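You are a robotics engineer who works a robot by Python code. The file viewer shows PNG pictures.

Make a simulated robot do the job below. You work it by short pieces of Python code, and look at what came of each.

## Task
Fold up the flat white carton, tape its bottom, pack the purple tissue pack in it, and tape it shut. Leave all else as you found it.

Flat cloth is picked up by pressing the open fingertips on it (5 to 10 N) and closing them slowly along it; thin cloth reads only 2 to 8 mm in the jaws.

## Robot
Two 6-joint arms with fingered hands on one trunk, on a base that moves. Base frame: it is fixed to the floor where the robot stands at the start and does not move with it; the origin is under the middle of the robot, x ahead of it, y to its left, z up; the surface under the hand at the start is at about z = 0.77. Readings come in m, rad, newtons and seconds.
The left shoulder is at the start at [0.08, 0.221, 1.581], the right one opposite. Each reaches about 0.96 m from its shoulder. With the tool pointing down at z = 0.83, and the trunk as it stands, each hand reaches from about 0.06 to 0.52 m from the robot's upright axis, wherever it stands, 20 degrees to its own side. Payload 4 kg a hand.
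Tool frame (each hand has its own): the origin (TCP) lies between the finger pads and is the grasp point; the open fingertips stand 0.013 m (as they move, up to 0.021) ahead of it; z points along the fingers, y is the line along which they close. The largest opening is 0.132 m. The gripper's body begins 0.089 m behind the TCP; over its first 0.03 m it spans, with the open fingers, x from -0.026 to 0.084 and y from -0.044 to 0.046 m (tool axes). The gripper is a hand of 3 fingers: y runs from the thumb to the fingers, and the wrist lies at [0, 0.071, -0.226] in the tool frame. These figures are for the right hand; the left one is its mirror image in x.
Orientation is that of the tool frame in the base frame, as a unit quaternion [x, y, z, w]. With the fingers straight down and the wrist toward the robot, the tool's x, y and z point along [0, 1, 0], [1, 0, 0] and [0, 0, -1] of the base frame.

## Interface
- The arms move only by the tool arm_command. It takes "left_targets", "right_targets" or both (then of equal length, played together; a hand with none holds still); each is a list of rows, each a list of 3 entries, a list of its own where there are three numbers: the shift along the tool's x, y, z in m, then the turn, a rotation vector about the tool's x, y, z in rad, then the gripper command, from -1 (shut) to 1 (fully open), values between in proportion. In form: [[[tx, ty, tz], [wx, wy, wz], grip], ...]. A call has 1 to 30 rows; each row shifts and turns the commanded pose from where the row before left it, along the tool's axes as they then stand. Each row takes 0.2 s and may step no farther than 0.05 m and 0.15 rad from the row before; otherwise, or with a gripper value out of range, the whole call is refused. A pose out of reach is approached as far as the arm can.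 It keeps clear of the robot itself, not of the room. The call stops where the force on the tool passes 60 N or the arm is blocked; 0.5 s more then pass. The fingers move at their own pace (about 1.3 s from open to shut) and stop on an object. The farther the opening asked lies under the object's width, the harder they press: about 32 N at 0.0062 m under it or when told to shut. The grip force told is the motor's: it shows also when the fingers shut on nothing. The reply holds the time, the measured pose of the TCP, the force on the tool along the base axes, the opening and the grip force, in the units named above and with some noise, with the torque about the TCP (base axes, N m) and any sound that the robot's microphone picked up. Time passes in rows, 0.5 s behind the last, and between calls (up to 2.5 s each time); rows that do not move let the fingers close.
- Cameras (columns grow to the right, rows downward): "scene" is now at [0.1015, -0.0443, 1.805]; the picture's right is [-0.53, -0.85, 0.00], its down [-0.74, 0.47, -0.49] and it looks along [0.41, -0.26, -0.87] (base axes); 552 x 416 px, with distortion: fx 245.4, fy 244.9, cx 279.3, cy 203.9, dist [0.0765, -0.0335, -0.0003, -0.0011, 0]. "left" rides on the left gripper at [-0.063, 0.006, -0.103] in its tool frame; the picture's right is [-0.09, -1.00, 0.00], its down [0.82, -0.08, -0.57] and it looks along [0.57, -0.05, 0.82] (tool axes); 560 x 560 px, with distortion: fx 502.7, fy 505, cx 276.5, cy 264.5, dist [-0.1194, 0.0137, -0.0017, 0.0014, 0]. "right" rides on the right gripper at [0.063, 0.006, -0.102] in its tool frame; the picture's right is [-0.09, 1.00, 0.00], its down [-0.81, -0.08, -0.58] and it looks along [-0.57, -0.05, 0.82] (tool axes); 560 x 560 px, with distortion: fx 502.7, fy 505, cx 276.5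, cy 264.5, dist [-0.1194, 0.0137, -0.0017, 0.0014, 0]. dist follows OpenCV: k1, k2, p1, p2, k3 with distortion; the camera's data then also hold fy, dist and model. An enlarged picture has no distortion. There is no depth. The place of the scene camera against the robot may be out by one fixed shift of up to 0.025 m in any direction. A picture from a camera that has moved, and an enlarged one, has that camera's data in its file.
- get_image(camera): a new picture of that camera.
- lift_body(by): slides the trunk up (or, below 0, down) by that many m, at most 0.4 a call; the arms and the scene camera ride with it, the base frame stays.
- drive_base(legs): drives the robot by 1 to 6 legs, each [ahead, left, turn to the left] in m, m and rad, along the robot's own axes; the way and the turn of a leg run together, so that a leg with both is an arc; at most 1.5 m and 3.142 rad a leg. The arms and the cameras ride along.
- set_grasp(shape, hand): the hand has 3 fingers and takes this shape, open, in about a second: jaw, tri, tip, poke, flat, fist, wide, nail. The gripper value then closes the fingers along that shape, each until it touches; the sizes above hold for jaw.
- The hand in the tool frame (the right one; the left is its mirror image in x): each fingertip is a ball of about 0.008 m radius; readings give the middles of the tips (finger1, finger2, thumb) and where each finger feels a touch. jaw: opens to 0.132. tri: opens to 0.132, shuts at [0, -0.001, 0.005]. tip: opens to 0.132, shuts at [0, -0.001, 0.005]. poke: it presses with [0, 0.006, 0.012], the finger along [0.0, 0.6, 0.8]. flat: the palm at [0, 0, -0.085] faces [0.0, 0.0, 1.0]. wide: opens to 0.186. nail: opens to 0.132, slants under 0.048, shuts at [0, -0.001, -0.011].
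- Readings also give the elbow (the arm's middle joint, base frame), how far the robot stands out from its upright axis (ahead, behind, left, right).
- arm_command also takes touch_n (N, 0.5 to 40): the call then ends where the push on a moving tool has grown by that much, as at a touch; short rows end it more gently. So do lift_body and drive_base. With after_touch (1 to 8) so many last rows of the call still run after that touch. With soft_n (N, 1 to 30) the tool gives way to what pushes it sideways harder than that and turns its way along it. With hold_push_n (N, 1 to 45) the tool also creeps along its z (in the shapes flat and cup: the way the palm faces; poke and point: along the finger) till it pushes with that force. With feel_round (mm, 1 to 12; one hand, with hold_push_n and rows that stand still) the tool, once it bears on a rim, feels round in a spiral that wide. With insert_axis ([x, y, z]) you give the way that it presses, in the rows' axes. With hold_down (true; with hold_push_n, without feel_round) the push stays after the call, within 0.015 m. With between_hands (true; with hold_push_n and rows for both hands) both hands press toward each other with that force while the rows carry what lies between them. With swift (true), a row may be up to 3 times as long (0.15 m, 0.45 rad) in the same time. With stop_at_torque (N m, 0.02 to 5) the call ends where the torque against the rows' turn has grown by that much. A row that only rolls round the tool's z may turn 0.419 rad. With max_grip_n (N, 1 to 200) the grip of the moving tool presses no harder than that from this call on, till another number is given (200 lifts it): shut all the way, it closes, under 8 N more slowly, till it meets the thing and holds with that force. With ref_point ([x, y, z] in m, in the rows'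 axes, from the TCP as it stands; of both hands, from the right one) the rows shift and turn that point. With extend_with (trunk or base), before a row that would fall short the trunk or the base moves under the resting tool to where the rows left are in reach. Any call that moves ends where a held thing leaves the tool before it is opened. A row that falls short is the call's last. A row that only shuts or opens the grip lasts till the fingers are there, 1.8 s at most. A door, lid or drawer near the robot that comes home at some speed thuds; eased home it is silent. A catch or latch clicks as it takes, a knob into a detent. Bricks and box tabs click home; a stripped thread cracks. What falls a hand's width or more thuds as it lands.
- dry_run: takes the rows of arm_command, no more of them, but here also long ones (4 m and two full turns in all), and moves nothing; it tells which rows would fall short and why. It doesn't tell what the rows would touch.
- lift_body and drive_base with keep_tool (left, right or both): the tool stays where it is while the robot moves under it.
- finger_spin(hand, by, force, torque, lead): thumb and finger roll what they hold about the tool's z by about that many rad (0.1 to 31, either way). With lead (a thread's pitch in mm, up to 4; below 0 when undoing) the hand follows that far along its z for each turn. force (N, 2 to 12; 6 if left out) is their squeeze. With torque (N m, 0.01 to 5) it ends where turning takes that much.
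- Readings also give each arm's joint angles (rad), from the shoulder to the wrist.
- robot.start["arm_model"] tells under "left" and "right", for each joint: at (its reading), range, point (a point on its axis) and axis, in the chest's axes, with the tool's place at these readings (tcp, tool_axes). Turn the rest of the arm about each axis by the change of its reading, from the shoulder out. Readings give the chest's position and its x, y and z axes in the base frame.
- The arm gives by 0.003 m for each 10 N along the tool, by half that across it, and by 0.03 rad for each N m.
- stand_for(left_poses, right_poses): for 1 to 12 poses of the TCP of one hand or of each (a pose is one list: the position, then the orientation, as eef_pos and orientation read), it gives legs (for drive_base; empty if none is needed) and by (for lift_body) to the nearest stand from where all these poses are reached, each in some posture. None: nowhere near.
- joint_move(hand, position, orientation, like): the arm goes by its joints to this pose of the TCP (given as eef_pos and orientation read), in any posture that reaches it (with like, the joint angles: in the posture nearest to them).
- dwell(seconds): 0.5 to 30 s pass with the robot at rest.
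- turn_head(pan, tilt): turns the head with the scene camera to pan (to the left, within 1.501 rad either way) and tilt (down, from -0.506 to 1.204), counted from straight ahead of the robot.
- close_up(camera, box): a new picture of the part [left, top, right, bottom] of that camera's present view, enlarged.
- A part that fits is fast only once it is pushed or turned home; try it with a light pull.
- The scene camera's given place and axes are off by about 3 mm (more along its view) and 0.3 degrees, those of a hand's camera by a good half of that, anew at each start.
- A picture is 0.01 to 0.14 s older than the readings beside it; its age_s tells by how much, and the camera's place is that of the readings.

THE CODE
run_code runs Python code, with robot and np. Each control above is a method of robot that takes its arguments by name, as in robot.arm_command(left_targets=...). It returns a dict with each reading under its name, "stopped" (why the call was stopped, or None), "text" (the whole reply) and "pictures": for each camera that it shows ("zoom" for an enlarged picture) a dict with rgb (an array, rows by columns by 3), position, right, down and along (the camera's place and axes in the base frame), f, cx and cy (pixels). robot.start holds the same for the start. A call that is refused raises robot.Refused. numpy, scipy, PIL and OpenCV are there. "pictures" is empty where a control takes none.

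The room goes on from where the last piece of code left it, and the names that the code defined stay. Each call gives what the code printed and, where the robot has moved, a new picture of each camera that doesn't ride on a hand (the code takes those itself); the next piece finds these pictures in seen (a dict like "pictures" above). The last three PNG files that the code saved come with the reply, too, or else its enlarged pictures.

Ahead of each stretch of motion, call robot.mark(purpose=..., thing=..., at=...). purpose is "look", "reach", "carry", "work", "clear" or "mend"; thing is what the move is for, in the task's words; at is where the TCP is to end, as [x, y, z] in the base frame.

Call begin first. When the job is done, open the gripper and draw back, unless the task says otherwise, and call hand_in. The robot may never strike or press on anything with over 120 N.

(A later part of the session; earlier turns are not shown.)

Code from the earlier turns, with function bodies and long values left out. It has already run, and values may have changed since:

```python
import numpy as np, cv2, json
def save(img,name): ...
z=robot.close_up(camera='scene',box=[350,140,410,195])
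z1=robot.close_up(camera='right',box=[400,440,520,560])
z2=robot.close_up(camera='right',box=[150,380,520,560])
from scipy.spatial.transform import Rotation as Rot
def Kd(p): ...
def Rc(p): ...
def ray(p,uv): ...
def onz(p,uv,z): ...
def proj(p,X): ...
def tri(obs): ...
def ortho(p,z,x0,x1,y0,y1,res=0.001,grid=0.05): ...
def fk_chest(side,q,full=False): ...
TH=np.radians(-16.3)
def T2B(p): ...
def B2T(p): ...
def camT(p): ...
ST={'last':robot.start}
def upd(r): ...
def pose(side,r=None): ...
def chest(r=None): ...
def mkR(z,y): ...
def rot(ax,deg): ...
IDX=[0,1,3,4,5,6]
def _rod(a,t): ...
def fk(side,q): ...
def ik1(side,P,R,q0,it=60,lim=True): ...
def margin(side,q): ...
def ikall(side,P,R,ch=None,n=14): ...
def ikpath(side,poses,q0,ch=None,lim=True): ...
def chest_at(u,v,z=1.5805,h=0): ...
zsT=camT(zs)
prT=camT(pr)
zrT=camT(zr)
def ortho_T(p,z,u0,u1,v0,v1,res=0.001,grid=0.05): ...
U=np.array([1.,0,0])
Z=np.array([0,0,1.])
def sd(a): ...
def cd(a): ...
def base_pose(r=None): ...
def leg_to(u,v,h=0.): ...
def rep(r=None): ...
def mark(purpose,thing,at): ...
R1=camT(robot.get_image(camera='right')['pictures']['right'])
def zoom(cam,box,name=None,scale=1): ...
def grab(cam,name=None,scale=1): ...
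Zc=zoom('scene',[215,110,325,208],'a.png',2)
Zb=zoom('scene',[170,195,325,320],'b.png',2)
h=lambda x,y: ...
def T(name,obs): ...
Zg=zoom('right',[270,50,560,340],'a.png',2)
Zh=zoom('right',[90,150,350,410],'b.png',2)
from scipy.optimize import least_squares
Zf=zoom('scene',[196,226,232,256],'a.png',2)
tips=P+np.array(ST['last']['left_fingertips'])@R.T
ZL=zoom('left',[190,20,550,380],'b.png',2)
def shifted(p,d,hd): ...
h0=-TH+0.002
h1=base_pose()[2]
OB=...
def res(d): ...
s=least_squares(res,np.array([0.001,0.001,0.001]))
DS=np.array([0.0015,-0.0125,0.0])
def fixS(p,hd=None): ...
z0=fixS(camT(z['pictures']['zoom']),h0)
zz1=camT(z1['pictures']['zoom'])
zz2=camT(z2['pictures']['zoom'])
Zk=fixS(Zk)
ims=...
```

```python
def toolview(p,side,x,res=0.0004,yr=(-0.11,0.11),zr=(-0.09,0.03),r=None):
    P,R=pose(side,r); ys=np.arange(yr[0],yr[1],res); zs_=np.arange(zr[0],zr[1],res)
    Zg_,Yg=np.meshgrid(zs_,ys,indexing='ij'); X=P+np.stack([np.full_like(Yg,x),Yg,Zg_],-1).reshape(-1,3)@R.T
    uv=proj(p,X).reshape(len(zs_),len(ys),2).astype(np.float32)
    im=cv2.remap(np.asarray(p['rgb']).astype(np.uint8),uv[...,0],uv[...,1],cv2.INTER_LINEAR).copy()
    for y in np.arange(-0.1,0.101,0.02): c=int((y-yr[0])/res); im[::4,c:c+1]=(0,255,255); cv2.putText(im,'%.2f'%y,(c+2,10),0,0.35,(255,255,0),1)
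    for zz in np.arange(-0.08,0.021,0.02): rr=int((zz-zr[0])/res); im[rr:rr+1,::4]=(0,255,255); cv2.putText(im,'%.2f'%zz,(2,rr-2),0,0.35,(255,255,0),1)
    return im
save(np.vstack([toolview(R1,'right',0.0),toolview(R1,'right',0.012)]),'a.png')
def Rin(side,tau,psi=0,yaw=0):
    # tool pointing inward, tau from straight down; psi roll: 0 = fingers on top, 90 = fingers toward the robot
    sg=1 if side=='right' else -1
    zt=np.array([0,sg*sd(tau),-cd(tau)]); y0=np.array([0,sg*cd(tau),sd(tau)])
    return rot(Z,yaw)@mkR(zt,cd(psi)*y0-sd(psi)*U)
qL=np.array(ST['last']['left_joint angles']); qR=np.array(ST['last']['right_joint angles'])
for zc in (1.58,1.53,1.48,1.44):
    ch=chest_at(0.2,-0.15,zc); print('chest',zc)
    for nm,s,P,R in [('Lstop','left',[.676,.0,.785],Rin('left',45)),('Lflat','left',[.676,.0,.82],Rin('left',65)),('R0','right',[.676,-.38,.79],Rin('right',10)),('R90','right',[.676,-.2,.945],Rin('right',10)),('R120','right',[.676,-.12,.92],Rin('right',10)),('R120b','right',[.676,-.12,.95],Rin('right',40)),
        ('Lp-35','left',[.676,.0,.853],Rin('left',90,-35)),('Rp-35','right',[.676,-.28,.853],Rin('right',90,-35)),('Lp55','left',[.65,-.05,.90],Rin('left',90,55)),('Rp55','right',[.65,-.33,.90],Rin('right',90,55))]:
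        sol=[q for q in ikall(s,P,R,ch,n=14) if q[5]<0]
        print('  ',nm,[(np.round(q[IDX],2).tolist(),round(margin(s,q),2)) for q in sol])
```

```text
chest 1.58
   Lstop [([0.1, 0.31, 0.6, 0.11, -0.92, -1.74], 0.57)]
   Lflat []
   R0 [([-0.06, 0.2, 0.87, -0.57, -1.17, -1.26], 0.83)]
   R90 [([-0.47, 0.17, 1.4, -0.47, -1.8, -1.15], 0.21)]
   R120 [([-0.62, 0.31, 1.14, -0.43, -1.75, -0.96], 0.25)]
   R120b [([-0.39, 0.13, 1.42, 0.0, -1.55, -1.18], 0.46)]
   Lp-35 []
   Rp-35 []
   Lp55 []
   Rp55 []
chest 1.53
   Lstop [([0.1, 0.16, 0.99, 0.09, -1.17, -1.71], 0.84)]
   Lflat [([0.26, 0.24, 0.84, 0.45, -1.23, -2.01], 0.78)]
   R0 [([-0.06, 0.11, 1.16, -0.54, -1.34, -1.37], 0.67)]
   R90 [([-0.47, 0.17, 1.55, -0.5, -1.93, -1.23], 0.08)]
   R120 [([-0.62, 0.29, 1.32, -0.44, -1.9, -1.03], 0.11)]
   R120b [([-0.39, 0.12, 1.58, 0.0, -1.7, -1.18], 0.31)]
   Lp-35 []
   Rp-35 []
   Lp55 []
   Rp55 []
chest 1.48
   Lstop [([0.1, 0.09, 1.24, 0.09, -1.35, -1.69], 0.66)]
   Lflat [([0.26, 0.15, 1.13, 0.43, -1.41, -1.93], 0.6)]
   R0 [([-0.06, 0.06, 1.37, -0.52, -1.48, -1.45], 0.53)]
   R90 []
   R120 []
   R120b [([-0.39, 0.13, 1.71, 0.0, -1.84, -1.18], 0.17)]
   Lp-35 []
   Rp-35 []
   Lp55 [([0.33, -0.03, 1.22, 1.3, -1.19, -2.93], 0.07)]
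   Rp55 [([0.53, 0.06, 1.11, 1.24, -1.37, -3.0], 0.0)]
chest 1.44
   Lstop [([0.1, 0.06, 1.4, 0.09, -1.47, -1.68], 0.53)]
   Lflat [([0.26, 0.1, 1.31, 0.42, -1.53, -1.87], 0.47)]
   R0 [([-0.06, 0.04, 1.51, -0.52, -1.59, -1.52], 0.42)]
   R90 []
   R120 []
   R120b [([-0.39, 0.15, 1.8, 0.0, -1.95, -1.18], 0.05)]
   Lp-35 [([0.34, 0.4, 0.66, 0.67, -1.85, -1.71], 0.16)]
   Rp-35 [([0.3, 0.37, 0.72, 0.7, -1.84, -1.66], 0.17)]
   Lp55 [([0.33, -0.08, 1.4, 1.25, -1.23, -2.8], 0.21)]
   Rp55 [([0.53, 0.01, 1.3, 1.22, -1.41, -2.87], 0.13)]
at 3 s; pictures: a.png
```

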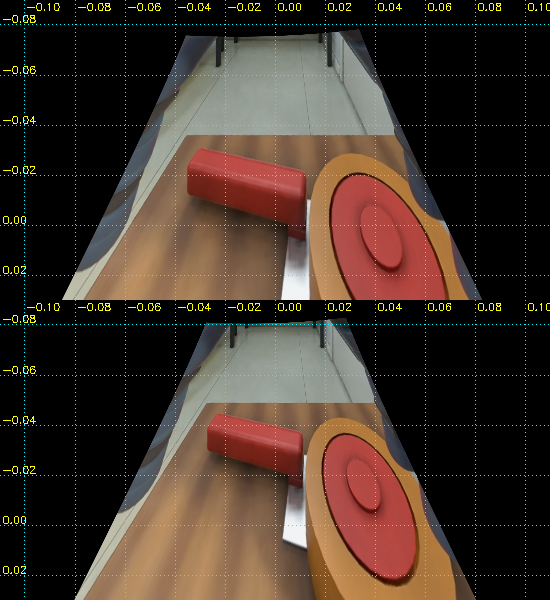

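```python
from scipy.interpolate import PchipInterpolator
CMD={}; GR={'left':1.0,'right':1.0}
def sync(side=None):
    for s in ([side] if side else ['left','right']): CMD[s]=pose(s)
sync()
def g_of(w): return float(np.clip(w/0.132*2-1,-1,1))
def dense(start,wps,n=200):
    # start:(P,R,g); wps: list of (P,R,g); smooth path through them
    W=[start]+list(wps); Ps=np.array([w[0] for w in W],float); Rs=[w[1] for w in W]; gs=np.array([w[2] for w in W],float)
    d=[max(np.linalg.norm(Ps[i+1]-Ps[i])/0.05,Rot.from_matrix(Rs[i].T@Rs[i+1]).magnitude()/0.15,1e-3) for i in range(len(W)-1)]
    return Ps,Rs,gs,np.array(d)
def plan(paths,speed=0.8,n=None,ease=True):
    # paths: side -> list of (P,R,g) ; all sides same number of waypoints
    D={s:dense((CMD[s][0],CMD[s][1],GR[s]),w) for s,w in paths.items()}
    d=np.max([D[s][3] for s in D],axis=0); t=np.r_[0,np.cumsum(d)]
    N=n or max(2,int(np.ceil(t[-1]/speed))+(2 if ease else 0))
    while True:
        w=np.ones(N)
        if ease and N>=5: w[0]=w[-1]=0.35; w[1]=w[-2]=0.75
        tt=np.cumsum(w)/w.sum()*t[-1]; out={}; ok=True
        for s,(Ps,Rs,gs,_) in D.items():
            f=PchipInterpolator(t,Ps) if len(t)>2 else (lambda x,Ps=Ps:Ps[0]+(Ps[1]-Ps[0])*x/t[-1])
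            L=[]
            for x in tt:
                i=min(np.searchsorted(t,x,side='right')-1,len(t)-2); a=(x-t[i])/(t[i+1]-t[i])
                R=Rs[i]@Rot.from_rotvec(a*Rot.from_matrix(Rs[i].T@Rs[i+1]).as_rotvec()).as_matrix()
                L.append((np.array(f(x)),R,float(gs[i]+a*(gs[i+1]-gs[i]))))
            out[s]=L; rr=rows(s,L)
            if max(np.linalg.norm(x[0]) for x in rr)>0.0495 or max(np.linalg.norm(x[1]) for x in rr)>0.149: ok=False
        if ok: return out
        N+=1
def rows(s,L,start=None):
    P,R=start or CMD[s]; out=[]
    for Pn,Rn,g in L:
        out.append([[float(x) for x in R.T@(Pn-P)],[float(x) for x in Rot.from_matrix(R.T@Rn).as_rotvec()],float(np.clip(g,-1,1))]); P,R=Pn,Rn
    return out
def check(pl):
    for s,L in pl.items():
        Q,E=ikpath(s,[(p,r) for p,r,g in L],ST['last'][s+'_joint angles'])
        print(' check',s,'n',len(L),'maxerr %.4f'%E.max(),'minmargin %.2f'%min(margin(s,q) for q in Q),'maxdq %.2f'%(np.abs(np.diff(Q,axis=0)).max() if len(Q)>1 else 0),'end q',np.round(Q[-1][IDX],2))
def run(pl,show=True,**kw):
    N=len(next(iter(pl.values())))
    k=int(np.ceil(N/30)); cuts=np.linspace(0,N,k+1).astype(int)
    for a,b in zip(cuts[:-1],cuts[1:]):
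        args={s+'_targets':rows(s,L[a:b]) for s,L in pl.items()}
        r=upd(robot.arm_command(**args,**kw))
        for s,L in pl.items():
            GR[s]=L[b-1][2]
            if r['stopped'] or any(k_ in kw for k_ in ('hold_push_n','soft_n')): sync(s)
            else: CMD[s]=(L[b-1][0],L[b-1][1])
        if r['stopped']: break
    if show:
        rep(r)
        for s,L in pl.items(): print('   err',s,np.round((pose(s)[0]-L[-1][0])*1000,1),'mm',np.round(np.degrees(Rot.from_matrix(pose(s)[1]@L[-1][1].T).as_rotvec()),1))
    return r
def dry(pl):
    r=robot.dry_run(**{s+'_targets':rows(s,L[:30]) for s,L in pl.items()}); print(r['text'])
def tipsW(s,r=None):
    r=r or ST['last']; P,R=pose(s,r); return P+np.array(r[s+'_fingertips'])@R.T
def at_tip(X,R,off): return np.array(X,float)-R@np.array(off,float)
TH_OPEN=[0,-0.075,0.004]; TH_SHUT=[0,-0.009,0.004]
RL=Rin('left',45); RR=Rin('right',10)
PL=at_tip([0.676,0.018,0.81],RL,TH_SHUT); PR=at_tip([0.676,-0.460,0.825],RR,TH_OPEN)
def mid(Ra,Rb,a): return Ra@Rot.from_rotvec(a*Rot.from_matrix(Ra.T@Rb).as_rotvec()).as_matrix()
pl=plan({'left':[([0.69,0.0,0.90],mid(CMD['left'][1],RL,0.75),-0.7),(PL,RL,-1)],
         'right':[([0.67,-0.41,0.90],mid(CMD['right'][1],RR,0.8),1),(PR,RR,1)]})
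check(pl); dry(pl)
```

```text
check left n 17 maxerr 0.0516 minmargin 0.00 maxdq 0.18 end q [ 0.14  0.2   0.88  0.1  -1.1  -1.75]
 check right n 17 maxerr 0.0002 minmargin 0.00 maxdq 0.09 end q [-0.04  0.11  1.16 -0.54 -1.34 -1.39]
left hand would fall short: row 1, 2, 3, 4, 5, 6, 7, 8, 9, 10, 11, 12, 13 (row 1: joint 5 at its end (1 is at the shoulder); short by 0.006 m and 0.017 rad; another posture of the arm reaches the last pose; with extend_with the robot looks for a place from which the rows are in reach)
left fingertips at the last pose, as now bent (base frame): [[0.624, -0.225, 0.869], [0.647, -0.232, 0.869], [0.666, -0.127, 0.764]]
right fingertips at the last pose, as now bent (base frame): [[0.548, -0.487, 0.851], [0.571, -0.494, 0.851], [0.519, -0.632, 0.826]]
at 3 s; pictures: scene
```

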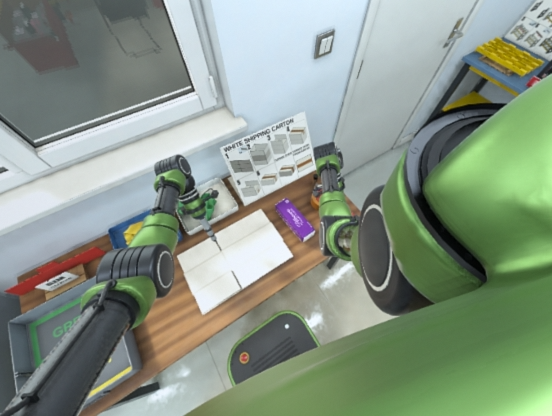

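```python
def fkW(s,q,ch=None):
    c,Cr=ch or chest(); p,r,pts,ax=fk(s,q); return c+Cr@p,Cr@r,c+pts@Cr.T
def qnow(s): return np.array(ST['last'][s+'_joint angles'],float)
def iknear(s,P,R,q0,ch=None):
    c,Cr=ch or chest(); q,e=ik1(s,Cr.T@(np.array(P)-c),Cr.T@R,q0,it=150)
    if e>1e-3:
        sol=ikall(s,P,R,ch,n=20); assert sol,'no ik'
        q=min(sol,key=lambda x:np.abs(x-q0).sum())
    return q
def jwps(s,wps,k=8,qs=None):
    # waypoints (P,R,g) joined by a smooth joint-space curve -> dense list of waypoints
    q0=iknear(s,*CMD[s],qnow(s)) if margin(s,qnow(s))>0.03 else qnow(s); Q=[q0]
    for i,(P,R,g) in enumerate(wps): Q.append(iknear(s,P,R,Q[-1] if qs is None or qs[i] is None else np.array(qs[i],float)))
    Q=np.array(Q); gs=np.r_[GR[s],[w[2] for w in wps]]; t=np.r_[0,np.cumsum(np.maximum(np.linalg.norm(np.diff(Q,axis=0),axis=1),0.05))]
    f=PchipInterpolator(t,Q) if len(t)>2 else (lambda x:Q[0]+(Q[1]-Q[0])*x/t[-1])
    out=[]
    for i in range(len(wps)):
        for a in np.linspace(0,1,k+1)[1:]:
            x=t[i]+a*(t[i+1]-t[i]); P,R,_=fkW(s,f(x))
            if a==1: P,R=np.array(wps[i][0],float),wps[i][1]
            out.append((P,R,gs[i]+a*(gs[i+1]-gs[i])))
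    return out
def showpath(pl):
    for s,L in pl.items():
        print(s); print(np.array([np.r_[p,r[:,2],g] for p,r,g in L[::2]]).round(3))
pl=plan({'left':jwps('left',[([0.69,0.02,0.89],Rin('left',42),-1),(PL,RL,-1)]),
         'right':jwps('right',[([0.675,-0.39,0.895],Rin('right',10),1),(PR,RR,1)])})
check(pl); showpath(pl); dry(pl)
```

```text
check left n 19 maxerr 0.0001 minmargin 0.01 maxdq 0.16 end q [ 0.14  0.2   0.88  0.1  -1.1  -1.75]
 check right n 19 maxerr 0.0001 minmargin 0.01 maxdq 0.09 end q [-0.04  0.11  1.16 -0.54 -1.33 -1.39]
left
[[ 0.768 -0.179  0.993  0.007 -0.025 -1.     0.969]
 [ 0.764 -0.151  0.972  0.04  -0.158 -0.987  0.817]
 [ 0.753 -0.121  0.953  0.052 -0.303 -0.952  0.628]
 [ 0.735 -0.093  0.938  0.04  -0.433 -0.9    0.423]
 [ 0.712 -0.067  0.927  0.011 -0.541 -0.841  0.196]
 [ 0.689 -0.042  0.917 -0.027 -0.619 -0.785 -0.063]
 [ 0.673 -0.017  0.906 -0.058 -0.664 -0.745 -0.371]
 [ 0.674  0.007  0.894 -0.05  -0.677 -0.734 -0.748]
 [ 0.69   0.021  0.86   0.007 -0.682 -0.731 -1.   ]
 [ 0.676  0.014  0.819 -0.    -0.707 -0.707 -1.   ]]
right
[[ 0.619 -0.636  0.925  0.003  0.011 -1.     1.   ]
 [ 0.63  -0.597  0.922  0.021  0.062 -0.998  1.   ]
 [ 0.638 -0.554  0.918  0.021  0.116 -0.993  1.   ]
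 [ 0.642 -0.513  0.913  0.003  0.16  -0.987  1.   ]
 [ 0.644 -0.476  0.909 -0.026  0.188 -0.982  1.   ]
 [ 0.645 -0.443  0.905 -0.054  0.198 -0.979  1.   ]
 [ 0.649 -0.416  0.9   -0.066  0.192 -0.979  1.   ]
 [ 0.661 -0.395  0.896 -0.044  0.179 -0.983  1.   ]
 [ 0.68  -0.388  0.874  0.011  0.172 -0.985  1.   ]
 [ 0.676 -0.387  0.842 -0.     0.174 -0.985  1.   ]]
every row is in reach
left fingertips at the last pose, as now bent (base frame): [[0.624, -0.225, 0.868], [0.647, -0.232, 0.868], [0.666, -0.127, 0.764]]
right fingertips at the last pose, as now bent (base frame): [[0.548, -0.487, 0.851], [0.571, -0.493, 0.851], [0.519, -0.631, 0.826]]
at 3 s; pictures: scene
```

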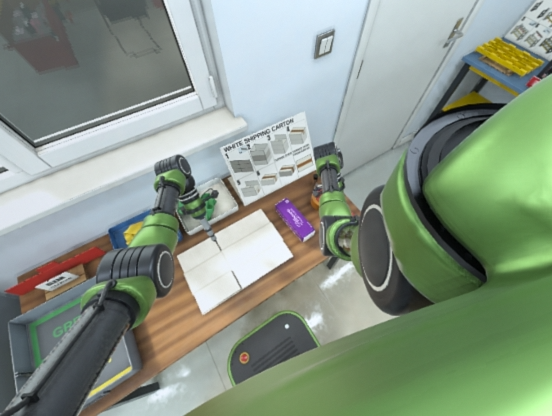

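```python
mark('reach','flat white carton',PR)
run(pl)
L2=grab('left','l.png',1.6); R2=grab('right','r.png',1.6)
print(tipsW('left'),tipsW('right'))
```

```text
t=8.2 stopped: None | base [ 0.2   -0.15  -0.003] chest z 1.582
  left [0.674  0.0139 0.8189] z [ 0.   -0.71 -0.7 ] y [ 0.   -0.7   0.71] F [ 1.  -0.2  0.1] M [ 0.01  0.01 -0.01] w 0.0 g 32.0 q [ 0.14  0.19  0.9   0.1  -1.11 -1.75]
  right [ 0.6738 -0.3871  0.8414] z [-0.    0.17 -0.98] y [-0.    0.98  0.17] F [ 0.3 -1.2 -0.4] M [-0.01 -0.01 -0.01] w 0.1318 g 0.0 q [-0.04  0.1   1.19 -0.54 -1.34 -1.39]
   err left [-2.  -0.5 -0.3] mm [-0.2  0.1  0.2]
   err right [-2.2 -0.3 -0.6] mm [-0.   0.   0.1]
[[0.6618 0.013  0.8184]
 [0.6863 0.0128 0.8177]
 [0.6741 0.0123 0.8219]] [[ 0.6613 -0.3127  0.8499]
 [ 0.686  -0.3145  0.8498]
 [ 0.6738 -0.4602  0.8244]]
at 8 s; pictures: scene, l.png, r.png
```

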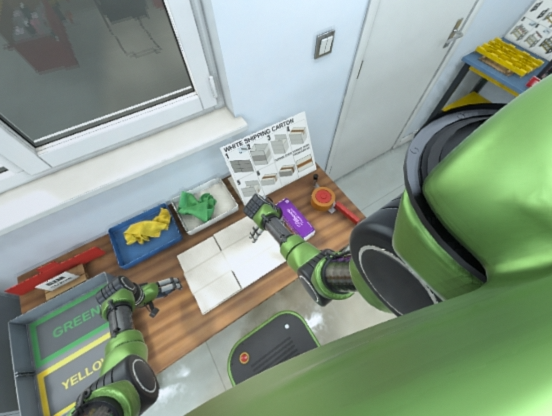

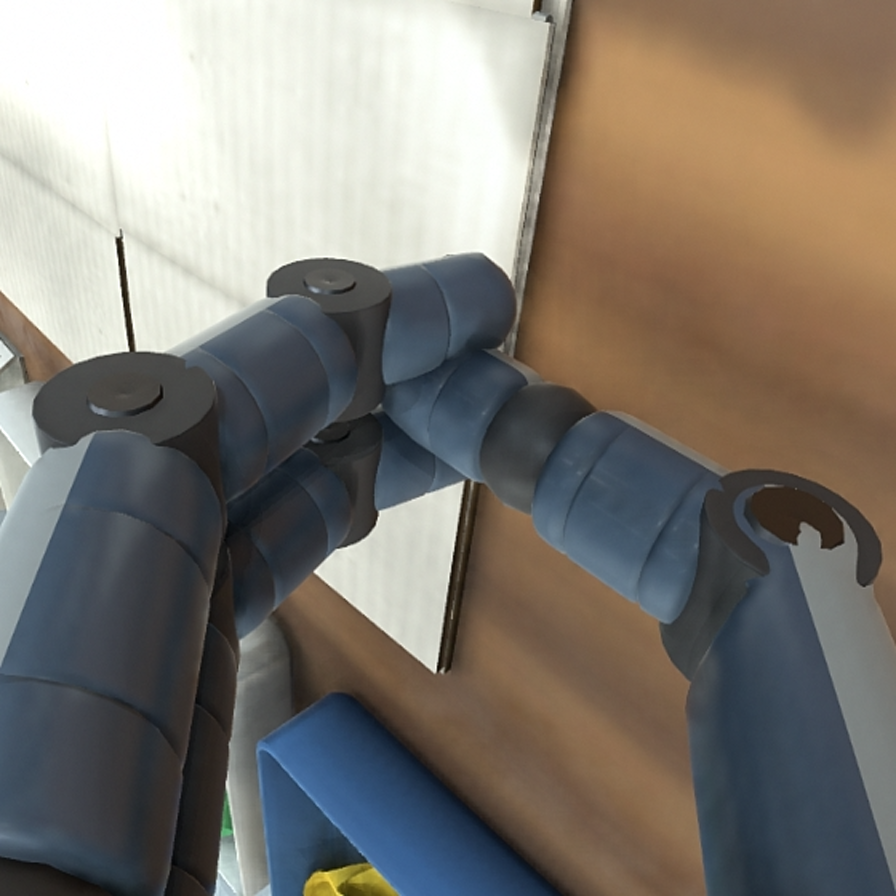

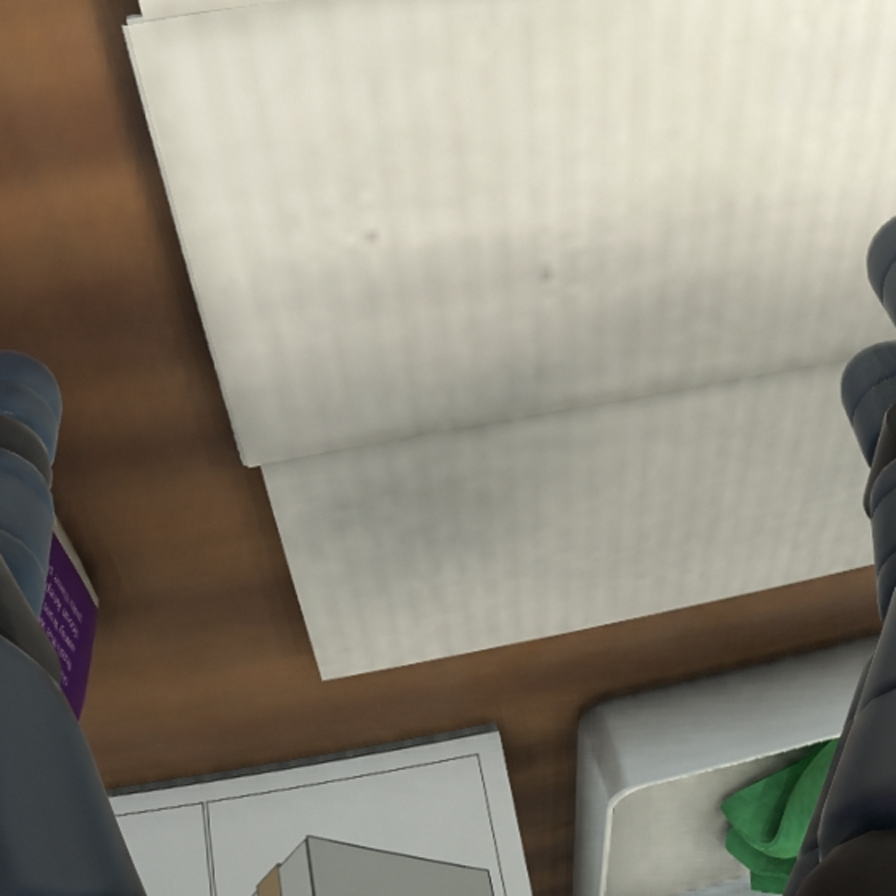

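```python
print(ST['last']['left_fingertips'])
save(np.hstack([toolview(L2,'left',0.0,0.0003,(-0.07,0.07),(-0.08,0.03)),toolview(L2,'left',-0.018,0.0003,(-0.07,0.07),(-0.08,0.03))]),'a.png')
k=lambda x,y:(x/1.6,y/1.6)
T('Rfn',[(R2,k(123,26)),(zrT,(473,342))])
T('Rff',[(R2,k(246,465)),(fixS(Zb),h(706,183))])
T('Lfn',[(L2,k(551,22)),(ZL,h(706,829))])
T('Dfar',[(L2,k(120,235)),(ZL,h(474,170))])
T('Lfarflap',[(L2,k(440,671)),(ZL,h(55,774))])
S2=fixS(grab('scene'))
Zs2=fixS(zoom('scene',[135,255,205,320],'b.png',2))
Zg2=fixS(zoom('scene',[300,165,370,230],'c.png',2))
print(proj(Zs2,tipsW('left'))*2)
```

```text
[[-0.0122, 0.0002, 0.001], [0.0123, 0.0, 0.0016], [0.0001, 0.0033, -0.001]]
Rfn [ 0.6272 -0.432   0.7828] [0.0015 0.0015]
Rff [ 0.7278 -0.4314  0.7845] [0.0013 0.0013]
Lfn [ 0.6288 -0.0092  0.7763] [0.001 0.001]
Dfar [ 0.7241 -0.1772  0.7835] [0.0012 0.0012]
Lfarflap [ 0.8076 -0.0126  0.776 ] [0.0005 0.0005]
[[668.3255 434.7593]
 [639.5691 363.2716]
 [651.2147 394.7971]]
at 8 s; pictures: a.png, b.png, c.png
```

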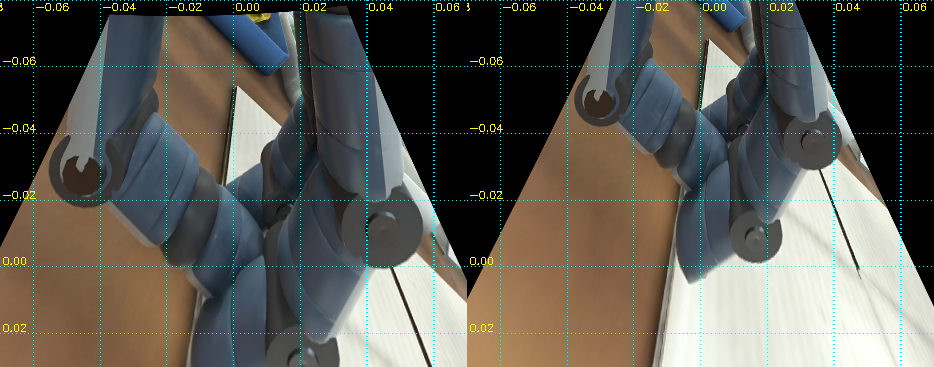

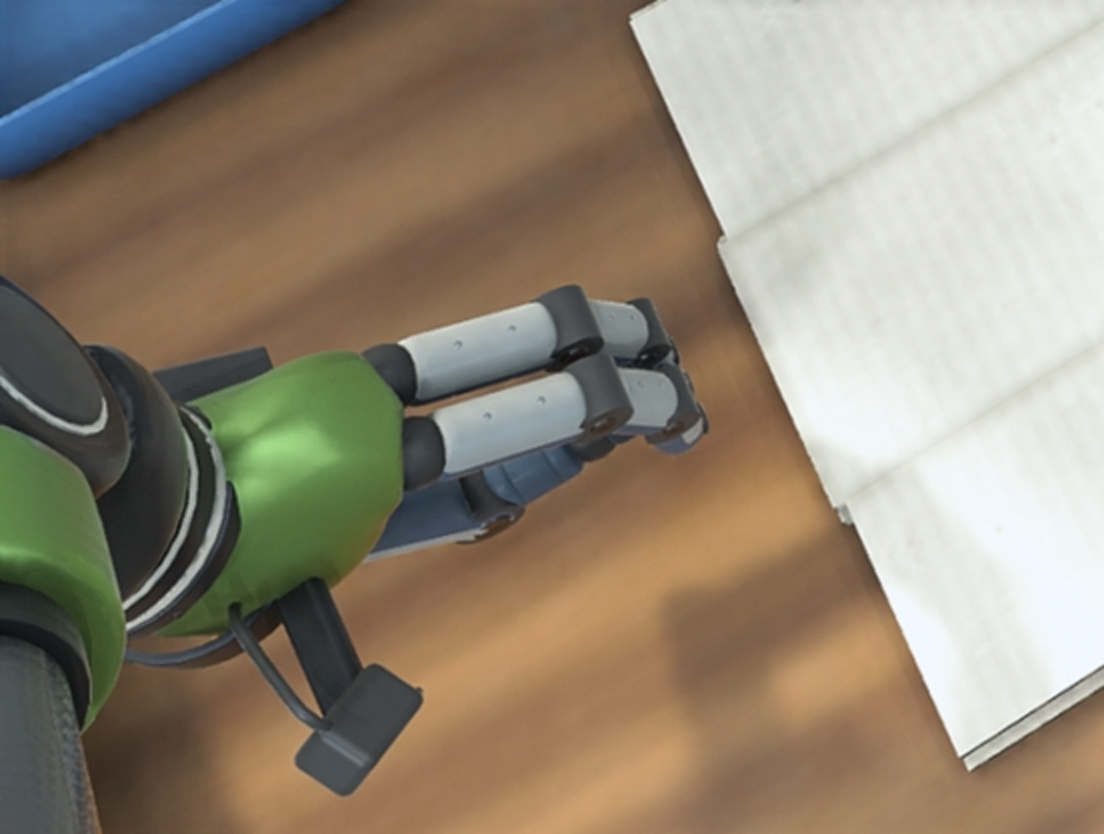

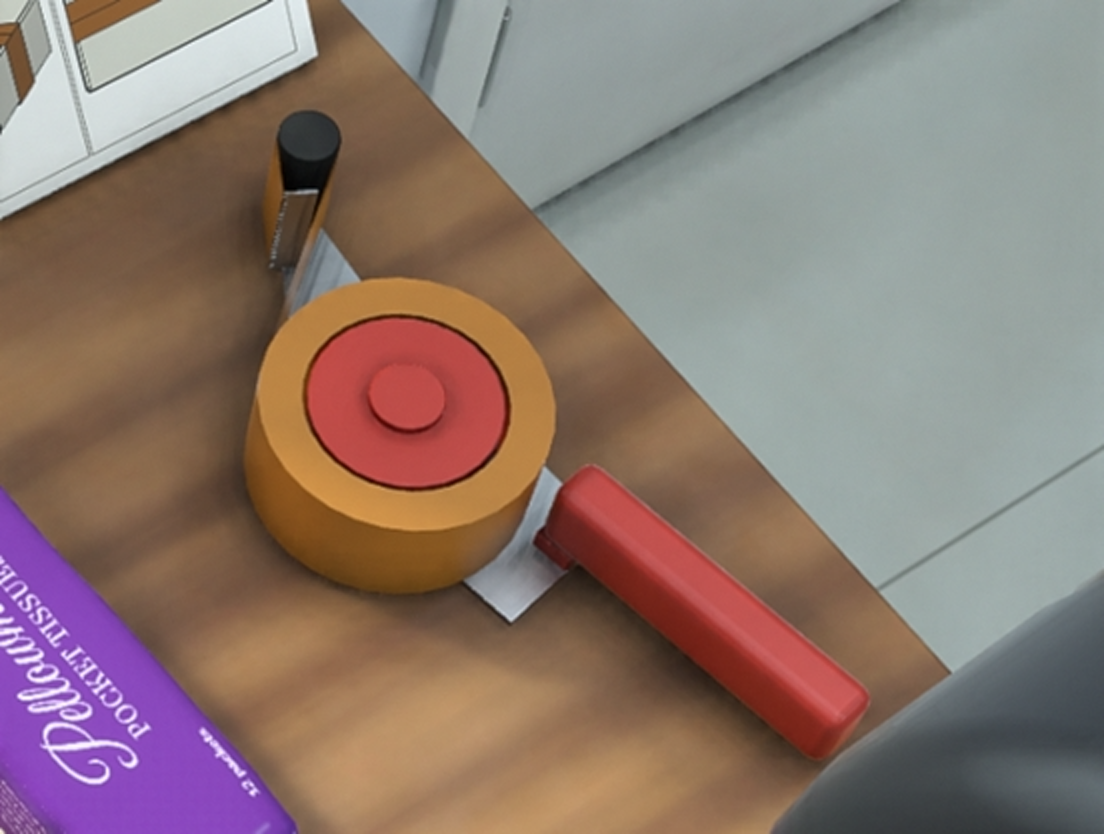

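```python
RL=Rin('left',38)
PL=np.array([0.679,0.012,0.789]); PR=at_tip([0.679,-0.450,0.789],RR,TH_OPEN)
mark('reach','flat white carton',PL-[0,0,0.011])
run(plan({'left':[(PL,RL,-1)],'right':[(PR,RR,1)]},n=4),show=False)
pl=plan({'left':[(PL-[0,0,0.018],RL,-1)],'right':[(PR-[0,0,0.014],RR,1)]},n=9,ease=False)
r=run(pl,touch_n=2.5)
print(r['text']); print(tipsW('left'),tipsW('right'))
```

```text
t=11.4 stopped: stopped in row 7 (left hand): the force on the tool changed by as much as was asked; the commanded pose now lies on the row's line, as far along as the tool got | base [ 0.2   -0.15  -0.003] chest z 1.581
  left [0.6774 0.0119 0.7802] z [-0.   -0.62 -0.79] y [ 0.   -0.79  0.62] F [0. 0. 1.] M [ 0.02  0.04 -0.05] w 0.0 g 8.2 q [ 0.07  0.26  0.7  -0.04 -0.96 -1.62]
  right [ 0.6768 -0.3769  0.7996] z [-0.    0.17 -0.98] y [-0.    0.98  0.17] F [ 0.3  0.3 -1. ] M [ 0.01  0.   -0.03] w 0.1318 g 0.0 q [-0.07  0.18  0.94 -0.56 -1.21 -1.28]
   err left [-1.6 -0.1  9.2] mm [-0.2  0.1  0.1]
   err right [-2.2 -0.1  7.6] mm [-0.   0.   0.1]
clock: 11.4
left_eef_pos: [0.6535, -0.1787, 0.7802]
left_orientation: [0.935, -0.133, -0.047, 0.324]
left_contact_force: [0.0, 0.0, 1.0]
left_moment: [0.03, 0.03, -0.05]
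left_gripper_width: 0.0
left_finger_force: 8.2
left_shape: jaw
left_fingertips: [[-0.0123, 0.0015, 0.0025], [0.0121, 0.0012, 0.0035], [-0.0008, 0.0019, -0.0004]]
left_joint angles: [0.072, 0.265, 0.0, 0.7, -0.038, -0.96, -1.616]
left_elbow: [0.4228, -0.0406, 1.2291]
right_eef_pos: [0.5438, -0.5517, 0.7996]
right_orientation: [0.14, 0.986, 0.086, 0.012]
right_contact_force: [0.4, 0.2, -1.0]
right_moment: [0.01, 0.0, -0.03]
right_gripper_width: 0.1318
right_finger_force: 0.0
right_shape: jaw
right_fingertips: [[0.0124, 0.0748, 0.0045], [-0.0123, 0.073, 0.0043], [0.0002, -0.0749, 0.0041]]
right_joint angles: [-0.07, 0.176, 0.0, 0.942, -0.564, -1.213, -1.276]
right_elbow: [0.2682, -0.4568, 1.2162]
left joints allow a turn about the tool's z of: [0.873, -0.349]
right joints allow a turn about the tool's z of: [1.222, -1.222]
trunk travel left (down, up): [-0.834, 0.006]
robot x, y, heading: [0.1499, -0.2006, -0.287]
stands out: [0.525, 0.29, 0.298, 0.308]
chest position: [0.1547, -0.2047, 1.5811]
chest axes: [[0.9593, -0.2822, -0.0025], [0.2822, 0.9594, -0.0002], [0.0024, -0.0005, 1.0]]
head pan, tilt: [-0.562, 1.056]
stopped in row 7 (left hand): the force on the tool changed by as much as was asked; the commanded pose now lies on the row's line, as far along as the tool got
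[[0.6651 0.0092 0.7792]
 [0.6895 0.0088 0.7782]
 [0.6766 0.0107 0.7817]] [[ 0.6642 -0.3025  0.8081]
 [ 0.6889 -0.3042  0.808 ]
 [ 0.6768 -0.45    0.7826]]
at 12 s; pictures: scene
```

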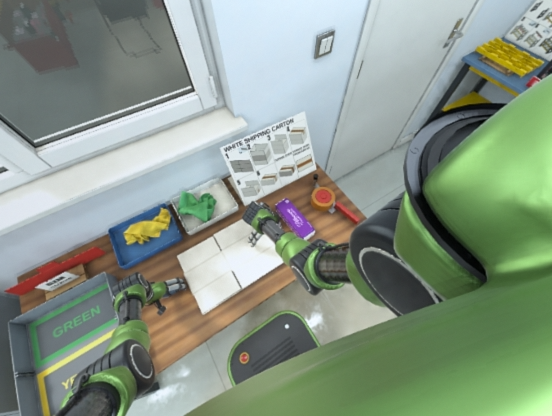

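```python
TZ=0.770
def tip_off(s,i): return np.array(ST['last'][s+'_fingertips'][i])
def feel(s): return [l for l in ST['last']['text'].split('\n') if l.startswith(s) and ('touch' in l or 'feel' in l)]
P0=CMD['right'][0].copy()
mark('work','flat white carton',P0+[0,0.025,-0.003])
pl=plan({'right':[(P0+[0.002,0.005,-0.003],RR,1),(P0+[0.002,0.032,-0.003],RR,1)]},n=10,ease=False)
r=run(pl,touch_n=8)
print(tipsW('left'),tipsW('right'),feel('left'),feel('right'))
L3=grab('left','l.png',1.3); R3=grab('right','r.png',1.3)
```

```text
t=14.9 stopped: None | base [ 0.2   -0.15  -0.003] chest z 1.581
  left [0.6793 0.012  0.781 ] z [ 0.   -0.62 -0.79] y [ 0.   -0.79  0.62] F [-0.6  4.3  0.7] M [ 0.05 -0.02 -0.03] w 0.0 g 17.6 q [ 0.07  0.27  0.7  -0.04 -0.96 -1.62]
  right [ 0.6809 -0.3468  0.7971] z [-0.    0.17 -0.99] y [-0.    0.99  0.17] F [ 0.3 -5.5  0.3] M [-0.09 -0.01 -0.04] w 0.1319 g 0.2 q [-0.15  0.2   0.9  -0.56 -1.24 -1.2 ]
   ['right_touch: [-, -, [0.0001, -0.0708, 0.0023]]']
   err right [ 2.1 -1.9  0.5] mm [-0.3  0.   0. ]
[[0.6676 0.0101 0.7786]
 [0.6912 0.0101 0.779 ]
 [0.679  0.0118 0.7803]] [[ 0.6685 -0.2724  0.8053]
 [ 0.6932 -0.2742  0.8052]
 [ 0.6812 -0.4249  0.7808]] [] ['right_touch: [-, -, [0.0001, -0.0708, 0.0023]]']
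at 15 s; pictures: scene, l.png, r.png
```

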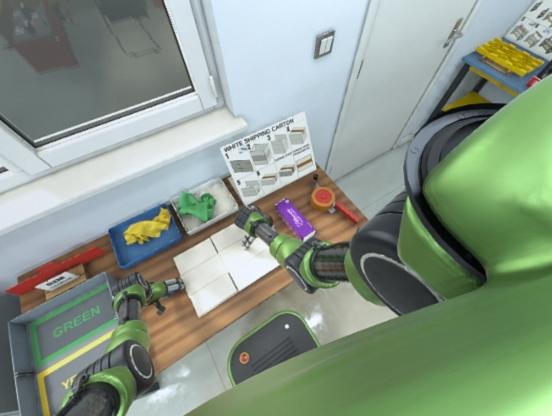

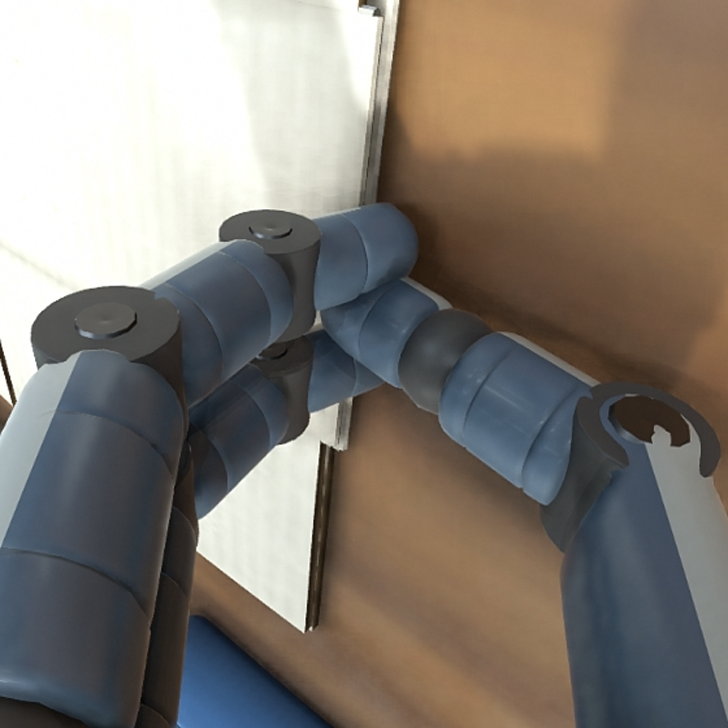

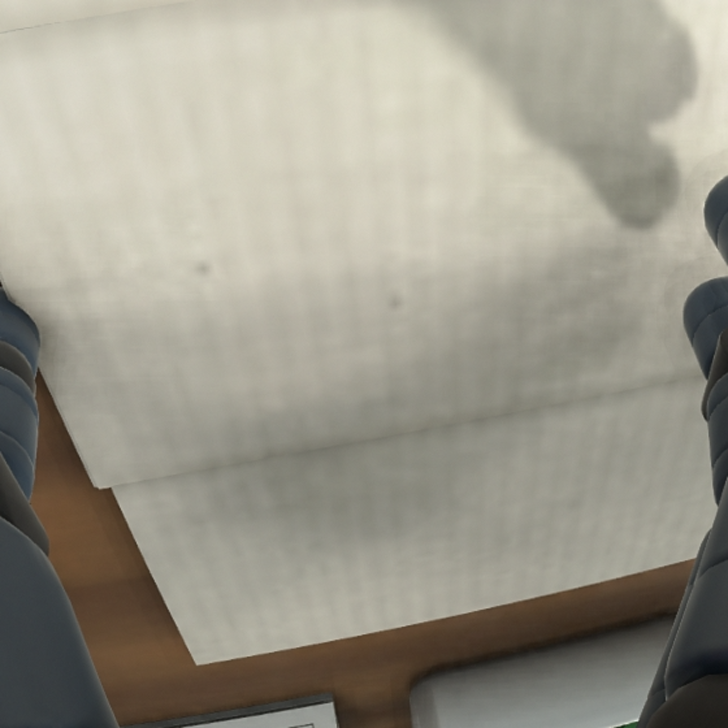

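```python
Wd=0.167; Ld=0.254
Pc0=CMD['right'][0].copy(); Pc0[0]=0.678
def arcP(th,extra=0.002): return Pc0+np.array([0,Wd*(cd(3)-cd(th))+extra,Wd*(sd(th)-sd(3))])
mark('work','flat white carton',arcP(40))
pl={'right':[(arcP(t),RR,1) for t in (4,6,9,13,18,23,28,33,37,40)]}
r=run(pl)
print(tipsW('left'),tipsW('right'),feel('left'),feel('right'))
Za=fixS(zoom('scene',[150,190,320,330],'a.png',1.6)); L4=grab('left','l.png',1.0)
```

```text
t=18.1 stopped: None | base [ 0.2   -0.15  -0.003] chest z 1.581
  left [0.6786 0.017  0.7812] z [ 0.   -0.62 -0.79] y [ 0.   -0.79  0.62] F [ 0.4 15.1  1.7] M [ 0.06  0.02 -0.01] w 0.0 g 32.3 q [ 0.08  0.27  0.7  -0.04 -0.96 -1.62]
  right [ 0.6792 -0.309   0.8989] z [ 0.    0.14 -0.99] y [0.   0.99 0.14] F [ -0.1 -15.9   8.5] M [-0.94 -0.03 -0.01] w 0.1306 g 0.1 q [-0.25  0.09  1.36 -0.54 -1.6  -1.29]
   ['left_touch: [-, -, [0.0, 0.0021, 0.0037]]', 'right_touch: [-, -, [0.0, -0.0674, 0.0074]]']
   err right [ 1.2 -4.9  3.7] mm [-1.7 -0.2 -0.2]
[[0.6677 0.0181 0.778 ]
 [0.6909 0.0175 0.7777]
 [0.6787 0.0172 0.7817]] [[ 0.6671 -0.2343  0.9051]
 [ 0.6918 -0.2362  0.9052]
 [ 0.6787 -0.3794  0.8839]] ['left_touch: [-, -, [0.0, 0.0021, 0.0037]]'] ['right_touch: [-, -, [0.0, -0.0674, 0.0074]]']
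at 18 s; pictures: scene, a.png, l.png
```

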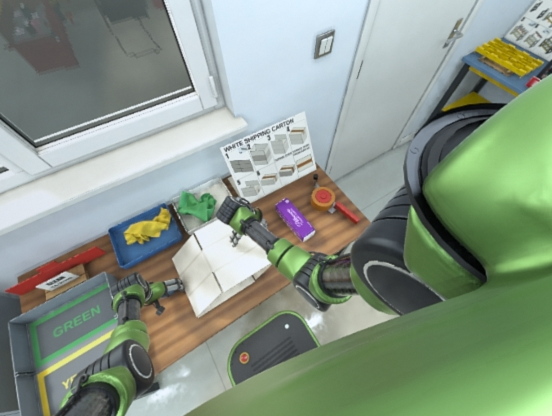

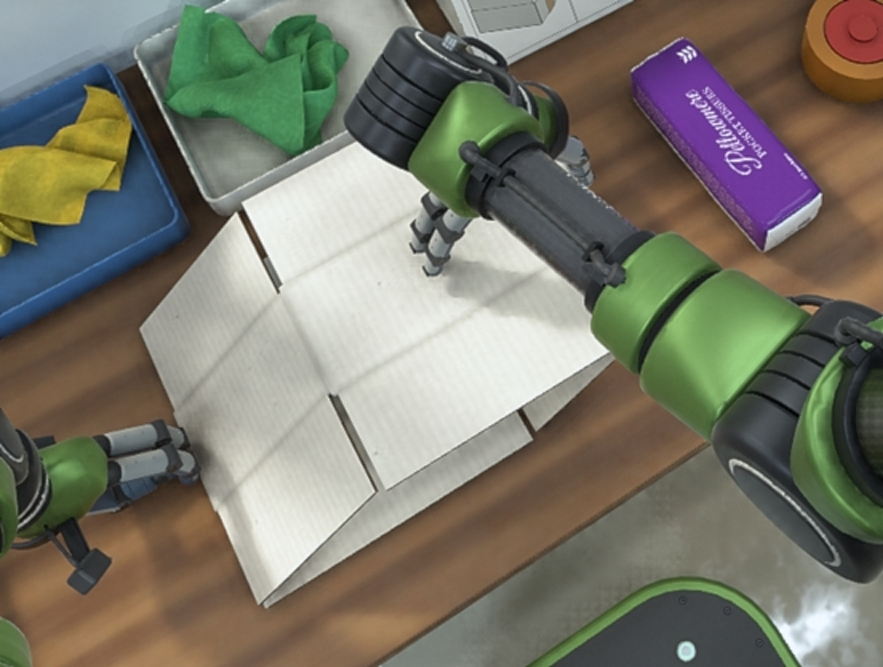

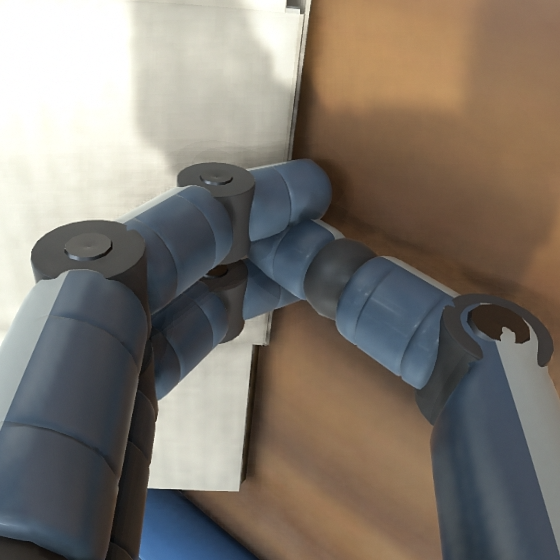

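```python
mark('work','flat white carton',arcP(90,-0.002))
pl={'right':[(arcP(t,0.002-0.004*(t-40)/50),RR,1) for t in (43,48,54,60,66,72,78,83,87,90,90,90)]}
check(pl)
r=run(pl)
print(tipsW('left'),tipsW('right'),feel('left'),feel('right'))
Za=fixS(zoom('scene',[140,190,310,330],'a.png',2)); L4=grab('left','l.png',1.0); R4=grab('right','r.png',1.0)
```

```text
check right n 12 maxerr 0.0002 minmargin 0.18 maxdq 0.04 end q [-0.51  0.21  1.38 -0.47 -1.83 -1.13]
t=20.8 stopped: None | base [ 0.2   -0.15  -0.003] chest z 1.581
  left [0.6776 0.0116 0.7802] z [ 0.   -0.62 -0.78] y [ 0.   -0.78  0.62] F [ 0.6  2.4 -0.3] M [-0.03 -0.02 -0.01] w 0.0 g 5.2 q [ 0.07  0.27  0.7  -0.04 -0.96 -1.62]
  right [ 0.6791 -0.1804  0.9554] z [ 0.    0.18 -0.98] y [0.   0.98 0.18] F [ 1.1 -1.7  0.5] M [-0.02  0.01 -0.02] w 0.1319 g 0.1 q [-0.52  0.2   1.4  -0.47 -1.84 -1.13]
   ['left_mean force: [0.34, 2.15, -0.56]', 'left_touch: [[-0.0126, 0.0272, -0.0047], [0.0107, 0.0272, -0.0044], -]', 'right_mean force: [-0.09, -1.36, 0.38]', 'right_touch: [-, -, [-0.0001, -0.0662, -0.0028]]']
   err right [ 1.1 -0.3  0.5] mm [ 0.1 -0.1 -0.1]
[[0.6657 0.0076 0.7776]
 [0.6898 0.0076 0.7788]
 [0.6785 0.0092 0.7793]] [[ 0.6669 -0.106   0.9641]
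 [ 0.6916 -0.1078  0.964 ]
 [ 0.6794 -0.254   0.9383]] ['left_touch: [[-0.0126, 0.0272, -0.0047], [0.0107, 0.0272, -0.0044], -]'] ['right_touch: [-, -, [-0.0001, -0.0662, -0.0028]]']
at 24 s; pictures: scene, a.png, l.png, r.png
```

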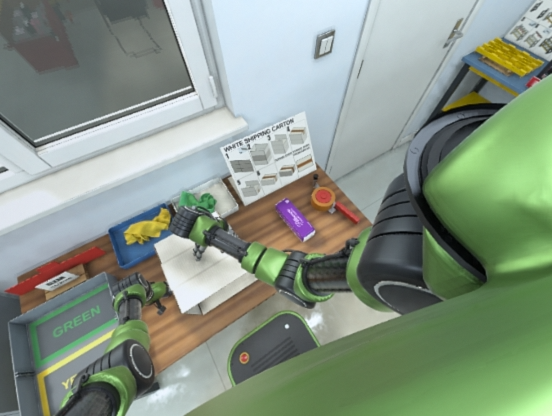

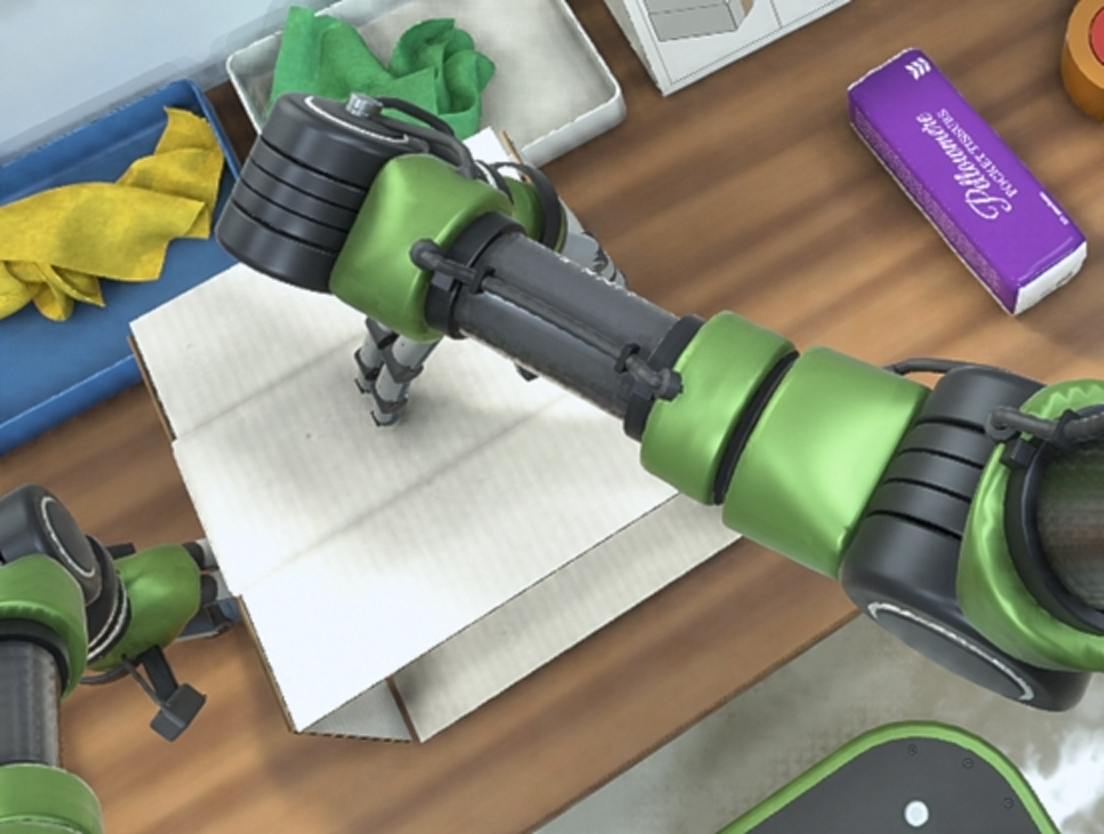

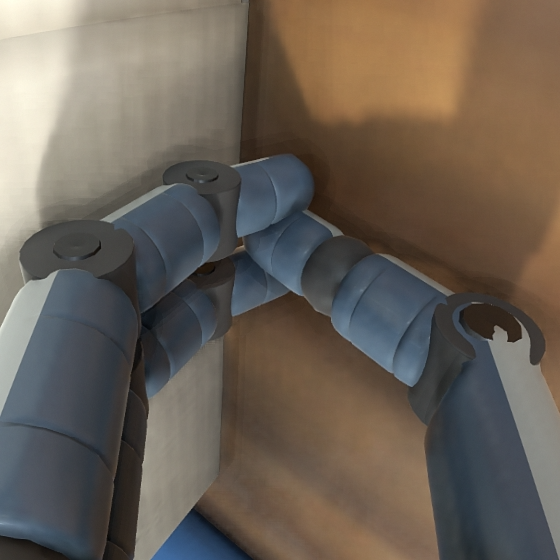

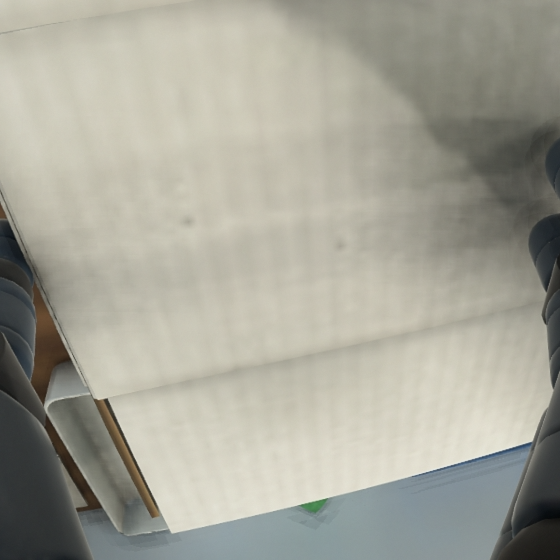

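```python
def wall_pts(Zx,pts,z): 
    return onz(Zx,[h(*p) for p in pts],z)
print('top',wall_pts(Za,[(129,324),(297,732),(172,442),(240,597),(491,127)],0.946))
print('bottom',wall_pts(Za,[(421,741)],0.773))
mark('work','flat white carton',arcP(68,-0.002))
pl={'right':[(arcP(t,-0.002),RR,1) for t in (88,84,79,74,70,68,68,68)]}
r=run(pl)
print(feel('left'),feel('right'))
Za2=fixS(zoom('scene',[140,190,310,330],'a.png',2)); R4=grab('right','r.png',1.0)
```

```text
top [[ 0.8114  0.0054  0.946 ]
 [ 0.5403  0.0047  0.946 ]
 [ 0.7272  0.008   0.946 ]
 [ 0.6227  0.0056  0.946 ]
 [ 0.8174 -0.2388  0.946 ]]
bottom [[ 0.5406 -0.0178  0.773 ]]
t=25.9 stopped: None | base [ 0.2   -0.15  -0.003] chest z 1.581
  left [0.6776 0.0112 0.7803] z [ 0.   -0.62 -0.78] y [ 0.   -0.78  0.62] F [ 0.8  1.2 -0.3] M [-0.01  0.01 -0.02] w 0.0 g 5.1 q [ 0.07  0.27  0.7  -0.04 -0.96 -1.61]
  right [ 0.6786 -0.2432  0.9445] z [ 0.    0.18 -0.98] y [0.   0.98 0.18] F [-0.4 -0.9 -0.3] M [0.03 0.01 0.01] w 0.1304 g 0.0 q [-0.38  0.12  1.46 -0.49 -1.76 -1.24]
   ['left_mean force: [0.36, -0.03, 0.56]', 'right_mean force: [-0.23, -0.59, -0.05]', 'right_touch: [-, -, [-0.0007, -0.0644, -0.0028]]']
   err right [ 0.6 -0.5  1.8] mm [ 0.1 -0.1 -0.1]
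[] ['right_touch: [-, -, [-0.0007, -0.0644, -0.0028]]']
at 28 s; pictures: scene, a.png, r.png
```

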